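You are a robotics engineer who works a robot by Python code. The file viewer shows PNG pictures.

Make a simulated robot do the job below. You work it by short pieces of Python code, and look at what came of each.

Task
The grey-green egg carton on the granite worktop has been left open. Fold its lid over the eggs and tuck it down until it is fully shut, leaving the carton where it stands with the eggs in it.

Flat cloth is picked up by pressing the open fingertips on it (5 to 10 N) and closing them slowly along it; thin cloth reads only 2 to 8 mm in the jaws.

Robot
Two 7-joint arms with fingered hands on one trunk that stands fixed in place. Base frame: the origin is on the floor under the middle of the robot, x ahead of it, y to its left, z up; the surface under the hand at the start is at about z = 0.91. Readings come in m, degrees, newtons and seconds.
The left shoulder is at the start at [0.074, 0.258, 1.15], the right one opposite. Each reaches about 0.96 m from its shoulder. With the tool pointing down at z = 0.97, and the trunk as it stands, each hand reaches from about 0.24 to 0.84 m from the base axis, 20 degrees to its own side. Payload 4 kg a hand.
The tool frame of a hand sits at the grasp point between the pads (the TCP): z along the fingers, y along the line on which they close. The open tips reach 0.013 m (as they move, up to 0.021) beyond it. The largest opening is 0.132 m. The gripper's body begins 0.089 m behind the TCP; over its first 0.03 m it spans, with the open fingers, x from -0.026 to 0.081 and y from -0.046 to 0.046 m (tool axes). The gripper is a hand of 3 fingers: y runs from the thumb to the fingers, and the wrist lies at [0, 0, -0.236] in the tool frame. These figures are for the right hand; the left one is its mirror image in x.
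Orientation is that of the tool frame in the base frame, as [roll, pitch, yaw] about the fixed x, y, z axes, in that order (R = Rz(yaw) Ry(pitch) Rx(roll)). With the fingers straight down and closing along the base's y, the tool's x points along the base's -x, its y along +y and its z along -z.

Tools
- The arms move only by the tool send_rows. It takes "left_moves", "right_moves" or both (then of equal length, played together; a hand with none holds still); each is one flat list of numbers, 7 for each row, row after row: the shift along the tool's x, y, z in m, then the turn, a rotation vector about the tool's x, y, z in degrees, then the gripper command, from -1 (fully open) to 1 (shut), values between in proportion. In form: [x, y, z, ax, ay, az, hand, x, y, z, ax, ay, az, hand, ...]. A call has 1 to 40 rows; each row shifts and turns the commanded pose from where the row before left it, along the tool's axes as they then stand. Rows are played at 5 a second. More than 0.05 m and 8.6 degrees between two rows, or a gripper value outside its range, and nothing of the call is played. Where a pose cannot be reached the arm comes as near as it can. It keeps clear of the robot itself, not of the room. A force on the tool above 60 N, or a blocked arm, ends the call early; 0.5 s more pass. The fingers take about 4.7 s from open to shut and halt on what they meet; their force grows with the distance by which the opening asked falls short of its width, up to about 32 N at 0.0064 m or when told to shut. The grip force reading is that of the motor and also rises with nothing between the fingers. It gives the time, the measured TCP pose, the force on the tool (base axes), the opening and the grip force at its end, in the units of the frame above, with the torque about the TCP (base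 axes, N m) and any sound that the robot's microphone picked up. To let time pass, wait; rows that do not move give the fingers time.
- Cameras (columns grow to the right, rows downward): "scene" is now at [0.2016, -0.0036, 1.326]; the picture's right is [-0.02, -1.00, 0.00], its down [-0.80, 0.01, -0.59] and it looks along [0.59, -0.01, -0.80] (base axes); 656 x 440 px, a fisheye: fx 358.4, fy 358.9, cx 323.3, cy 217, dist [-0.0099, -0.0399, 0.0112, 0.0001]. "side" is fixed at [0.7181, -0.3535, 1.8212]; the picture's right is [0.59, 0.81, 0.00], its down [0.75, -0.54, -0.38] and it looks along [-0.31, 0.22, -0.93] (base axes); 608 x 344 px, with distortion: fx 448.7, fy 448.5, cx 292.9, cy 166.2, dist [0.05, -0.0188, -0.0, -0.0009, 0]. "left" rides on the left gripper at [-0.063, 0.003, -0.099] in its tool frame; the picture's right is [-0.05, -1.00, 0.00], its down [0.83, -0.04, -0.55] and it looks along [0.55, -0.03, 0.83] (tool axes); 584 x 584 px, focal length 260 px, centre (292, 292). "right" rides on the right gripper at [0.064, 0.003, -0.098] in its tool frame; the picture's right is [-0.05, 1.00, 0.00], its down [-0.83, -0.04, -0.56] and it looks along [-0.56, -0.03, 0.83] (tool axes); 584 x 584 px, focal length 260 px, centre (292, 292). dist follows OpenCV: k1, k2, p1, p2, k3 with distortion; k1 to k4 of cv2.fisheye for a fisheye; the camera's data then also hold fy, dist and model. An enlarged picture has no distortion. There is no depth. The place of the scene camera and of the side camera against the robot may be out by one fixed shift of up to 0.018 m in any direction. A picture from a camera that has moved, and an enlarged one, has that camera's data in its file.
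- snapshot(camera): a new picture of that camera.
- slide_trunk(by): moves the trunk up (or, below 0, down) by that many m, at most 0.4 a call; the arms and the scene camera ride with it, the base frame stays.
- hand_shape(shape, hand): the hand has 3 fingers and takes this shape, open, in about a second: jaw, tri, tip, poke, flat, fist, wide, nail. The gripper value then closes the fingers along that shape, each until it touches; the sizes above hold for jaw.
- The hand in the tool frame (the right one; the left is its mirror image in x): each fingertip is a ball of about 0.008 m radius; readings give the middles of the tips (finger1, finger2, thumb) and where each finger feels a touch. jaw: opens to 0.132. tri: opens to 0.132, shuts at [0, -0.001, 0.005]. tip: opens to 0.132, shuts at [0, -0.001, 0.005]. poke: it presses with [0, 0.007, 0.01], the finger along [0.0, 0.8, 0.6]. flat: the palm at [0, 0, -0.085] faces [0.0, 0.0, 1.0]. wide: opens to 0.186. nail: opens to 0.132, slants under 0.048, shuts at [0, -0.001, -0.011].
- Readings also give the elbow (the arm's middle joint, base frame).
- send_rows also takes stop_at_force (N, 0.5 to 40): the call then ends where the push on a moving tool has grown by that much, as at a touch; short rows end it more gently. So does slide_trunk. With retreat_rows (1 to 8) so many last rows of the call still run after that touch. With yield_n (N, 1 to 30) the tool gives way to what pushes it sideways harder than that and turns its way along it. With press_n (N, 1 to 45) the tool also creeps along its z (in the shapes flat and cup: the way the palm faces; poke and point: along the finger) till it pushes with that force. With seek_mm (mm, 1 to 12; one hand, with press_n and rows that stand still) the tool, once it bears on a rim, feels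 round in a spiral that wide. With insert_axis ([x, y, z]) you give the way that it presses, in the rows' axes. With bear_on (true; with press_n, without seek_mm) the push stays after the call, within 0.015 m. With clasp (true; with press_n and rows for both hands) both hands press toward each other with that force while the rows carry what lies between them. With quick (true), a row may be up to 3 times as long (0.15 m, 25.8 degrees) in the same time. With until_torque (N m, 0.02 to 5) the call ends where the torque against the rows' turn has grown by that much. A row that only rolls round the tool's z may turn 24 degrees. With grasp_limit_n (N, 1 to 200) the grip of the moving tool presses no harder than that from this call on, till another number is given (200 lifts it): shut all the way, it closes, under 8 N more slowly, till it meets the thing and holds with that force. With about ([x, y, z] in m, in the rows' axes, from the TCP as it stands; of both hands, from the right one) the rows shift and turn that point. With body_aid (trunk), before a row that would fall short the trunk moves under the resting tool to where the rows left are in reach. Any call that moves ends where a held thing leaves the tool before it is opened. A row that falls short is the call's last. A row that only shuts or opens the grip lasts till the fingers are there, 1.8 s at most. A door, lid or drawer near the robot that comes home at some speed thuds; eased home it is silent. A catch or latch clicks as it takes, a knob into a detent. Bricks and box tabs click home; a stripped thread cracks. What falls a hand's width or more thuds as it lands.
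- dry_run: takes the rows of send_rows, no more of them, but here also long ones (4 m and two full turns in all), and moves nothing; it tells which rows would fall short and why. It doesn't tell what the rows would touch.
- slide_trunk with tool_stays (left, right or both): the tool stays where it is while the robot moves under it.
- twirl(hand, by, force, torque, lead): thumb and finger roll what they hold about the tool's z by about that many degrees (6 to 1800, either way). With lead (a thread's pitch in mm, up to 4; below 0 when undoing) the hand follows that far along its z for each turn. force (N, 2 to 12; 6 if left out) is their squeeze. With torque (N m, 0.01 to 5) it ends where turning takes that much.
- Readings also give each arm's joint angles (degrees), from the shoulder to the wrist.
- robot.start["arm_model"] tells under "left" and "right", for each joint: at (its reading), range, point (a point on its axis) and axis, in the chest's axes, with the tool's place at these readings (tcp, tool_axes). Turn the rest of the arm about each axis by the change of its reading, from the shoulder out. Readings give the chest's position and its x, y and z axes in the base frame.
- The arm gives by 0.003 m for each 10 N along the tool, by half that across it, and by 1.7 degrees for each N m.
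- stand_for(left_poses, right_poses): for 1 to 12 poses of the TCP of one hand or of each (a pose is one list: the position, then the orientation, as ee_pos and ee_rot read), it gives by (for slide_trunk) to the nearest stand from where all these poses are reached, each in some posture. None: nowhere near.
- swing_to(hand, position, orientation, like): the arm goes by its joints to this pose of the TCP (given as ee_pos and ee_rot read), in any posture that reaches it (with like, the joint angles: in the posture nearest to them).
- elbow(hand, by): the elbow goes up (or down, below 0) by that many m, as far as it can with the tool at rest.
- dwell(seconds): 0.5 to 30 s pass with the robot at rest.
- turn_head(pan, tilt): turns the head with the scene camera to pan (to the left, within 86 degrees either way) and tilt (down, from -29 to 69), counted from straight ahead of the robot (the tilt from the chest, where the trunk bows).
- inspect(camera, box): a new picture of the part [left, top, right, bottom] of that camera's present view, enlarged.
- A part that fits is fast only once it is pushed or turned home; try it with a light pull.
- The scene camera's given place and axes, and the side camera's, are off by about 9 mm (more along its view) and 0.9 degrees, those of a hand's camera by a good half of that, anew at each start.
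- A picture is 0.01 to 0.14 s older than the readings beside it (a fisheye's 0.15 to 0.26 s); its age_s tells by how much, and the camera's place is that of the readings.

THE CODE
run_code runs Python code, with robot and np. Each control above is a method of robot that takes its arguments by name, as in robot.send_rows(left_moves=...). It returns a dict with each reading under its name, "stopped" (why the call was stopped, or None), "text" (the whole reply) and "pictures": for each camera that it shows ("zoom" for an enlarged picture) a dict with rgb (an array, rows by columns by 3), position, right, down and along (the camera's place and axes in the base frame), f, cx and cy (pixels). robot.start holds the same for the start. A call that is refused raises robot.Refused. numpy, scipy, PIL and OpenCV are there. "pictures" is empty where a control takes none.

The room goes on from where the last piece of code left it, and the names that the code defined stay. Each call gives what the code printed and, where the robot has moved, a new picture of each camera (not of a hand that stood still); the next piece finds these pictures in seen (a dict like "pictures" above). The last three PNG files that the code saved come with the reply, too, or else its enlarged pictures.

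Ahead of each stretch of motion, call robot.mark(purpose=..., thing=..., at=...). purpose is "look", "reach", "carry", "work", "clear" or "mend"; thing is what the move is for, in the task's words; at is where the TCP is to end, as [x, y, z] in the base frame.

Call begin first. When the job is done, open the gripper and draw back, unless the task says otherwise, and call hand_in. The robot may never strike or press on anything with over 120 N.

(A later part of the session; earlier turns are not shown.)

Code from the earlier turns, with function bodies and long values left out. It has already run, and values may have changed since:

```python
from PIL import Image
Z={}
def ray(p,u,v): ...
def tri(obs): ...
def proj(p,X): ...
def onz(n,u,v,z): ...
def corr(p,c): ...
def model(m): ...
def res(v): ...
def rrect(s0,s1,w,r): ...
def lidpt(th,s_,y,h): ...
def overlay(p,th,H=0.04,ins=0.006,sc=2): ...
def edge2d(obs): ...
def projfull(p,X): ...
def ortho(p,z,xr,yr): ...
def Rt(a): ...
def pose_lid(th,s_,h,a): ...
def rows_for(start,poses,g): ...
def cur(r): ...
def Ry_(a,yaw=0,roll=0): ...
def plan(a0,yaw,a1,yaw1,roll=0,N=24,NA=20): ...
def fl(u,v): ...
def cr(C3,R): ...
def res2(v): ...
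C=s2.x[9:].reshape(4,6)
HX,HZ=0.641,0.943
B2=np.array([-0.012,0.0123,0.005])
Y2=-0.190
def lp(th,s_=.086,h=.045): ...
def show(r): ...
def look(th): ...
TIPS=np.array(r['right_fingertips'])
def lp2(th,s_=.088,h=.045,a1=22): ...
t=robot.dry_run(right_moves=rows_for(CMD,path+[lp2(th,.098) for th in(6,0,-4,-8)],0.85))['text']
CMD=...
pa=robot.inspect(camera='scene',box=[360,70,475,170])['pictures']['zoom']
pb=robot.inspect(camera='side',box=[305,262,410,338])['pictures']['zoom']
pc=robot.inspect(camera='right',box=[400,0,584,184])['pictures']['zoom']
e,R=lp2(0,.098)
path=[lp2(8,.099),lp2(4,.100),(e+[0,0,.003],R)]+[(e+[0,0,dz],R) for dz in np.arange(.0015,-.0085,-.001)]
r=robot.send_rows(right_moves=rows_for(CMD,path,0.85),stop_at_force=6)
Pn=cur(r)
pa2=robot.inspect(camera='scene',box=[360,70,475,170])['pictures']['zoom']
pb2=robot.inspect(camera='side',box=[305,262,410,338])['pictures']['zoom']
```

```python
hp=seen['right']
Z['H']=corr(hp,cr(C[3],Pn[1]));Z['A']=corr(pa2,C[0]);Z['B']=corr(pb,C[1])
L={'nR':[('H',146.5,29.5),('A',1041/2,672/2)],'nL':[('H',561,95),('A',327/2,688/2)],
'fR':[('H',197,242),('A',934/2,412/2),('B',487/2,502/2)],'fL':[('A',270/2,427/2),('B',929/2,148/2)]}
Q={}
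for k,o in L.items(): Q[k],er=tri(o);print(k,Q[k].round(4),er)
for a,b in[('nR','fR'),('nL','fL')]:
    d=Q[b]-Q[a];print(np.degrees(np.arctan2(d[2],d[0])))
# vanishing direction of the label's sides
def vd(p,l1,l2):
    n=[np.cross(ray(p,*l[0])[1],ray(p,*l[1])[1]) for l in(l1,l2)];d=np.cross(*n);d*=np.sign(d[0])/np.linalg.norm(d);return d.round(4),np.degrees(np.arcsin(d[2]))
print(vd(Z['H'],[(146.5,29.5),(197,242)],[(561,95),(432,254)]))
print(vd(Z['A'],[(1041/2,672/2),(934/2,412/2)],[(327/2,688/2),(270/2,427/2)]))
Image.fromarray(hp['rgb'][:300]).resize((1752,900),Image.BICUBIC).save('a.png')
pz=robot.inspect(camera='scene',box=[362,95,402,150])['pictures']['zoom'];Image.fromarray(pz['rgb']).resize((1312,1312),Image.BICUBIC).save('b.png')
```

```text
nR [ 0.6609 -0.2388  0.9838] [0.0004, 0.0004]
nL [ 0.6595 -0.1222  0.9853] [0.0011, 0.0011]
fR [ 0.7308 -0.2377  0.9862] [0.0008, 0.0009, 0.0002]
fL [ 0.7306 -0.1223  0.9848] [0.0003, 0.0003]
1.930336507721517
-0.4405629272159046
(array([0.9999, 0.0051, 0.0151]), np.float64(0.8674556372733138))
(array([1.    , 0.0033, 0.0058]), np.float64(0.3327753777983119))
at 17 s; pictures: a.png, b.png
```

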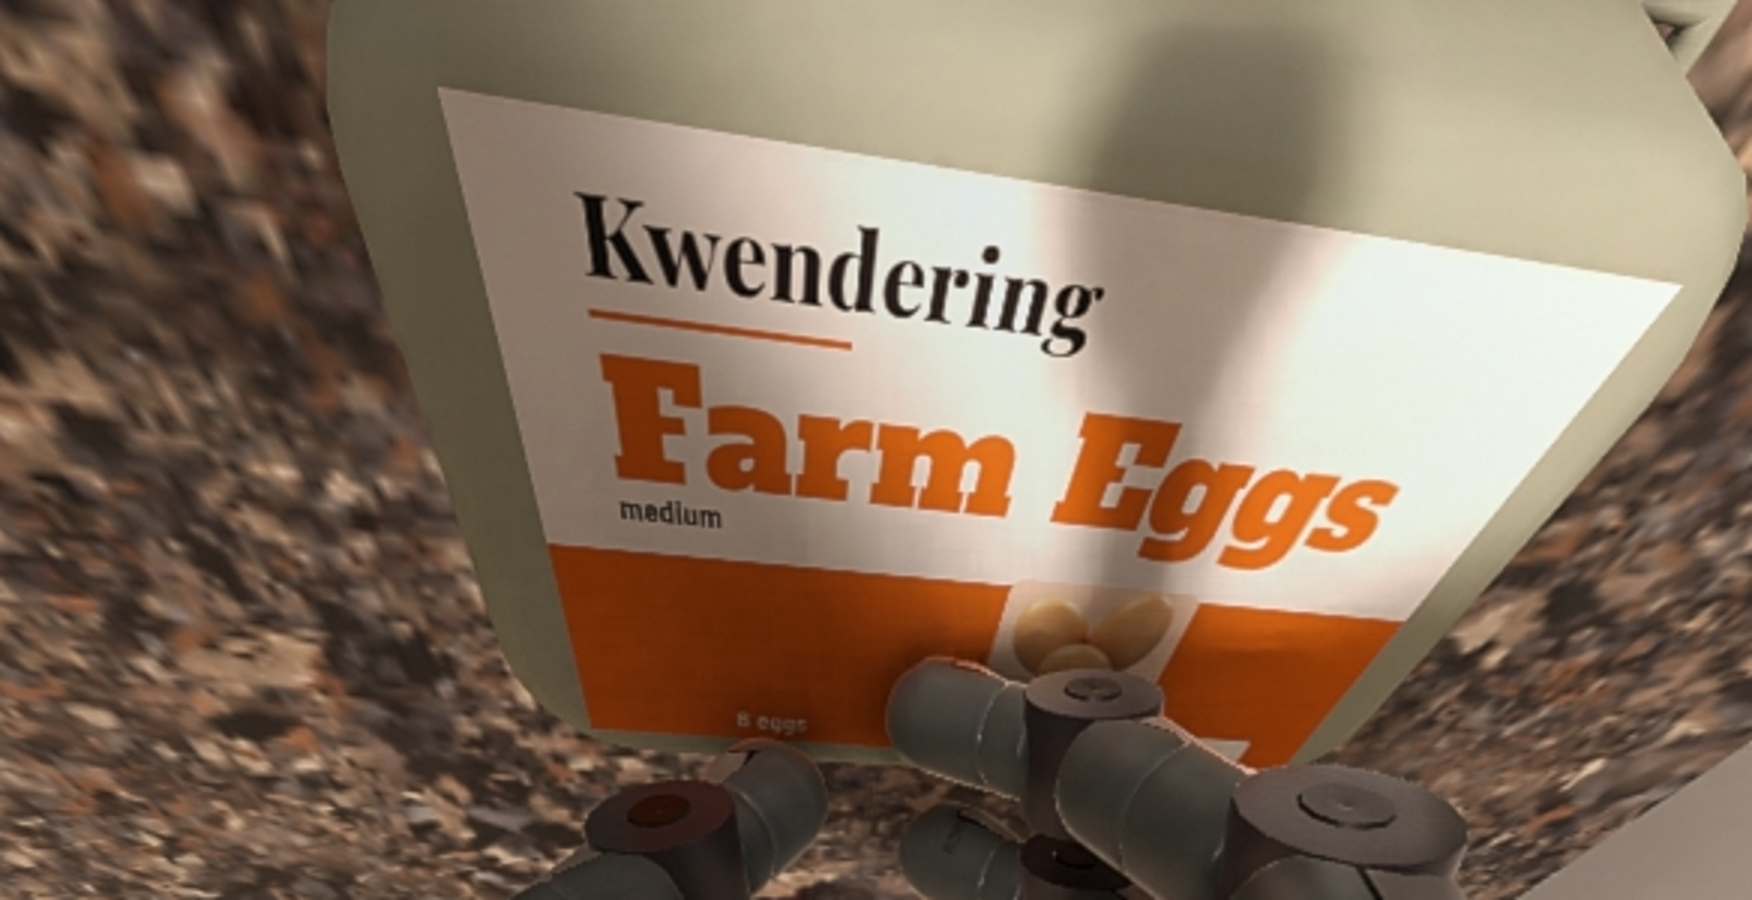

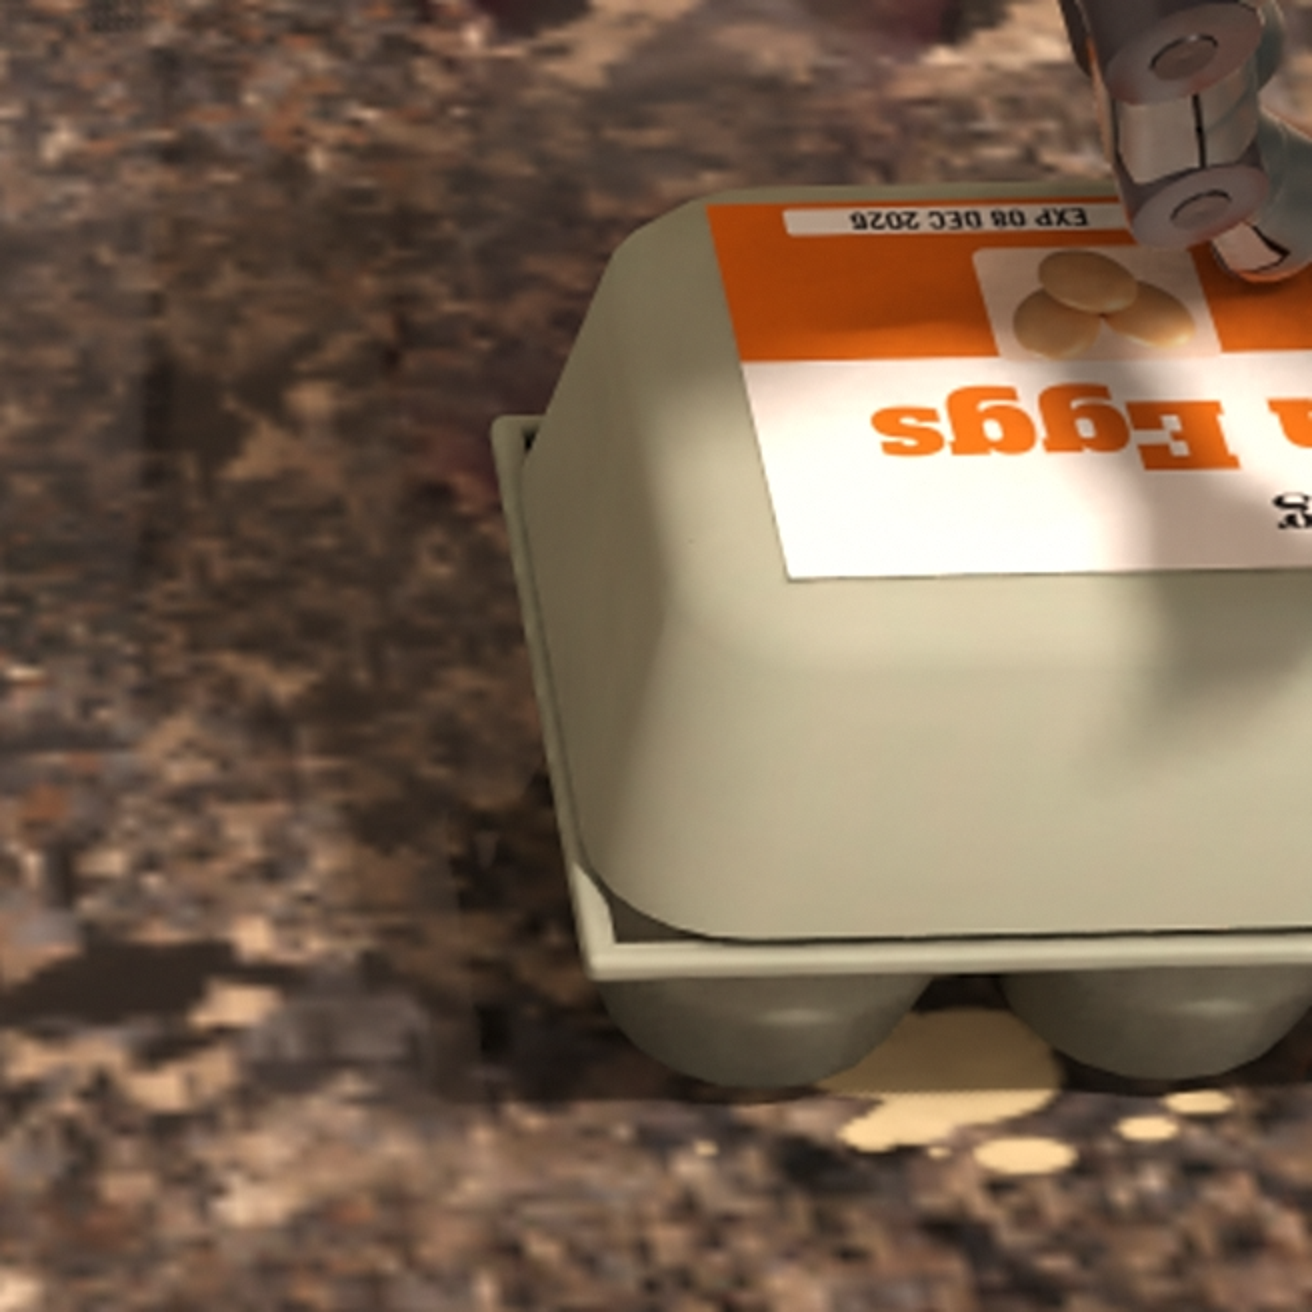

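```python
end=np.array([0.60,-0.34,1.15]);c1=Pn[0]+[0,0,.07];N=14;path=[]
for i in range(1,N+1):
    u=i/N;u=u*u*(3-2*u);path.append(((1-u)**2*Pn[0]+2*u*(1-u)*c1+u*u*end,Pn[1]))
rows=rows_for(Pn,path,[.85]*3+[-1]*(N-3))
t=robot.dry_run(right_moves=rows)['text'];print(t)
if t.startswith('every'):
    robot.mark(purpose='clear',thing='egg carton',at=[float(x) for x in end])
    r=robot.send_rows(right_moves=rows);show(r)
    pa3=robot.inspect(camera='scene',box=[360,70,475,170])['pictures']['zoom']
    Image.fromarray(overlay(corr(pa3,C[0]),0,H=.037)).save('a.png')
    pb3=robot.inspect(camera='side',box=[305,262,410,338])['pictures']['zoom']
    Image.fromarray(overlay(corr(pb3,C[1]),0,H=.037)).save('b.png')
```

```text
every row is in reach
right fingertips at the last pose, as now bent (base frame): [[0.589, -0.33, 1.142], [0.611, -0.325, 1.151], [0.604, -0.354, 1.147]]
t: 20.0
right_ee_pos: [0.6003, -0.341, 1.1504]
right_ee_rot: [179.9, 22.3, -169.8]
right_wrist_force: [0.5, 0.3, 0.5]
right_moment: [0.0, -0.01, 0.01]
right_gripper_width: 0.1318
right_finger_force: 0.1
right_shape: jaw
right_fingertips: [[0.012, 0.0739, 0.0056], [-0.0118, 0.0737, 0.0046], [0.0005, -0.0756, 0.004]]
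right_joint angles: [-28.2, 117.2, 58.7, 92.7, -74.1, 82.4, 106.0]
right_elbow: [0.1978, -0.548, 1.2774]
right joints allow a turn about the tool's z of: [70.0, -280.0]
at 20 s; pictures: scene, right, side, a.png, b.png
```

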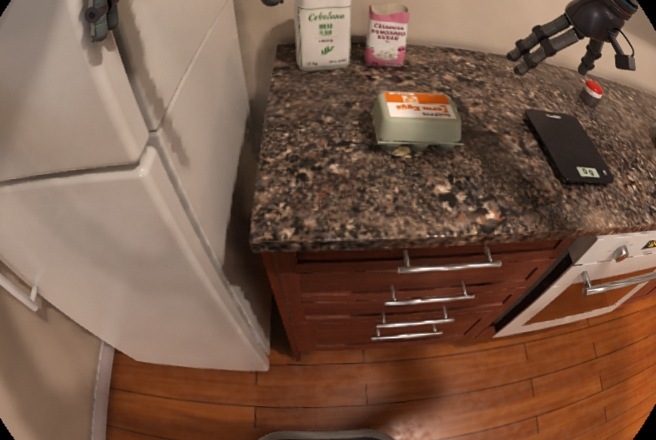

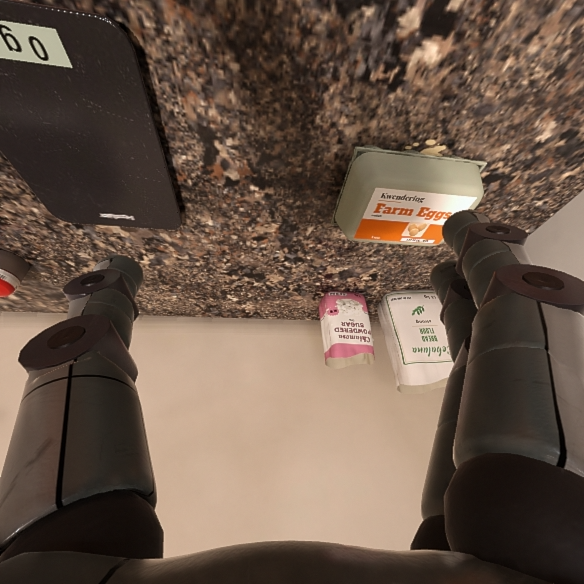

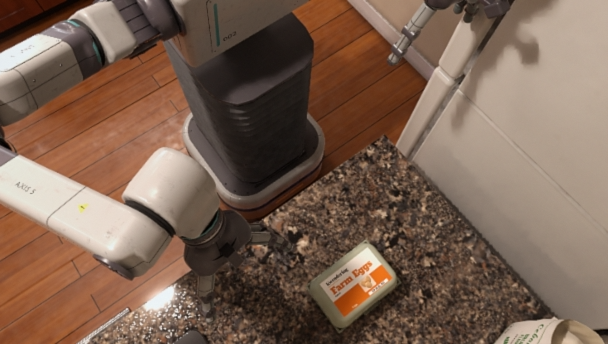

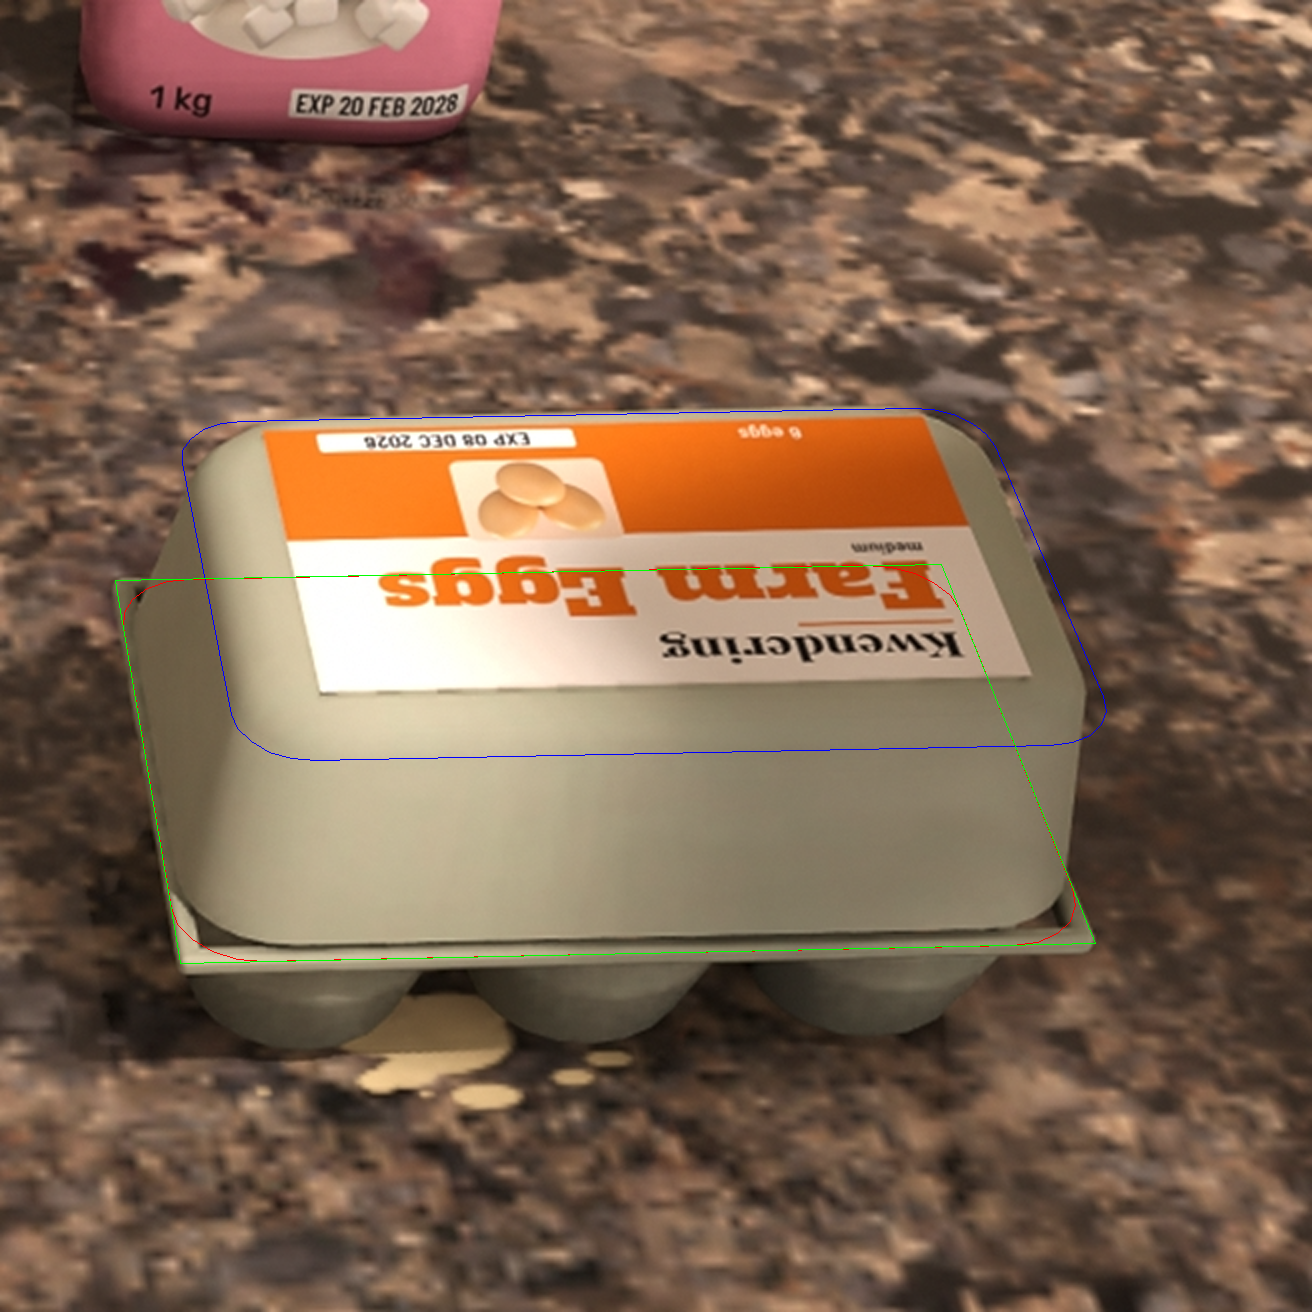

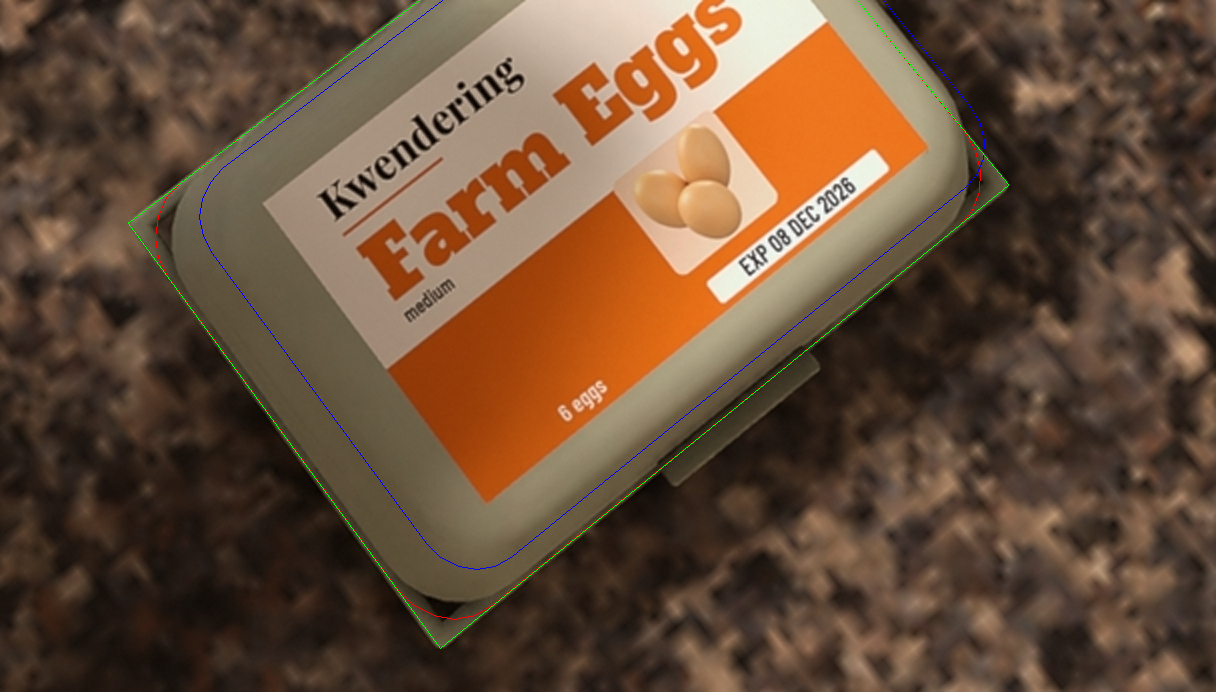

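Request:
hand_in()

```text
Handed in.
```

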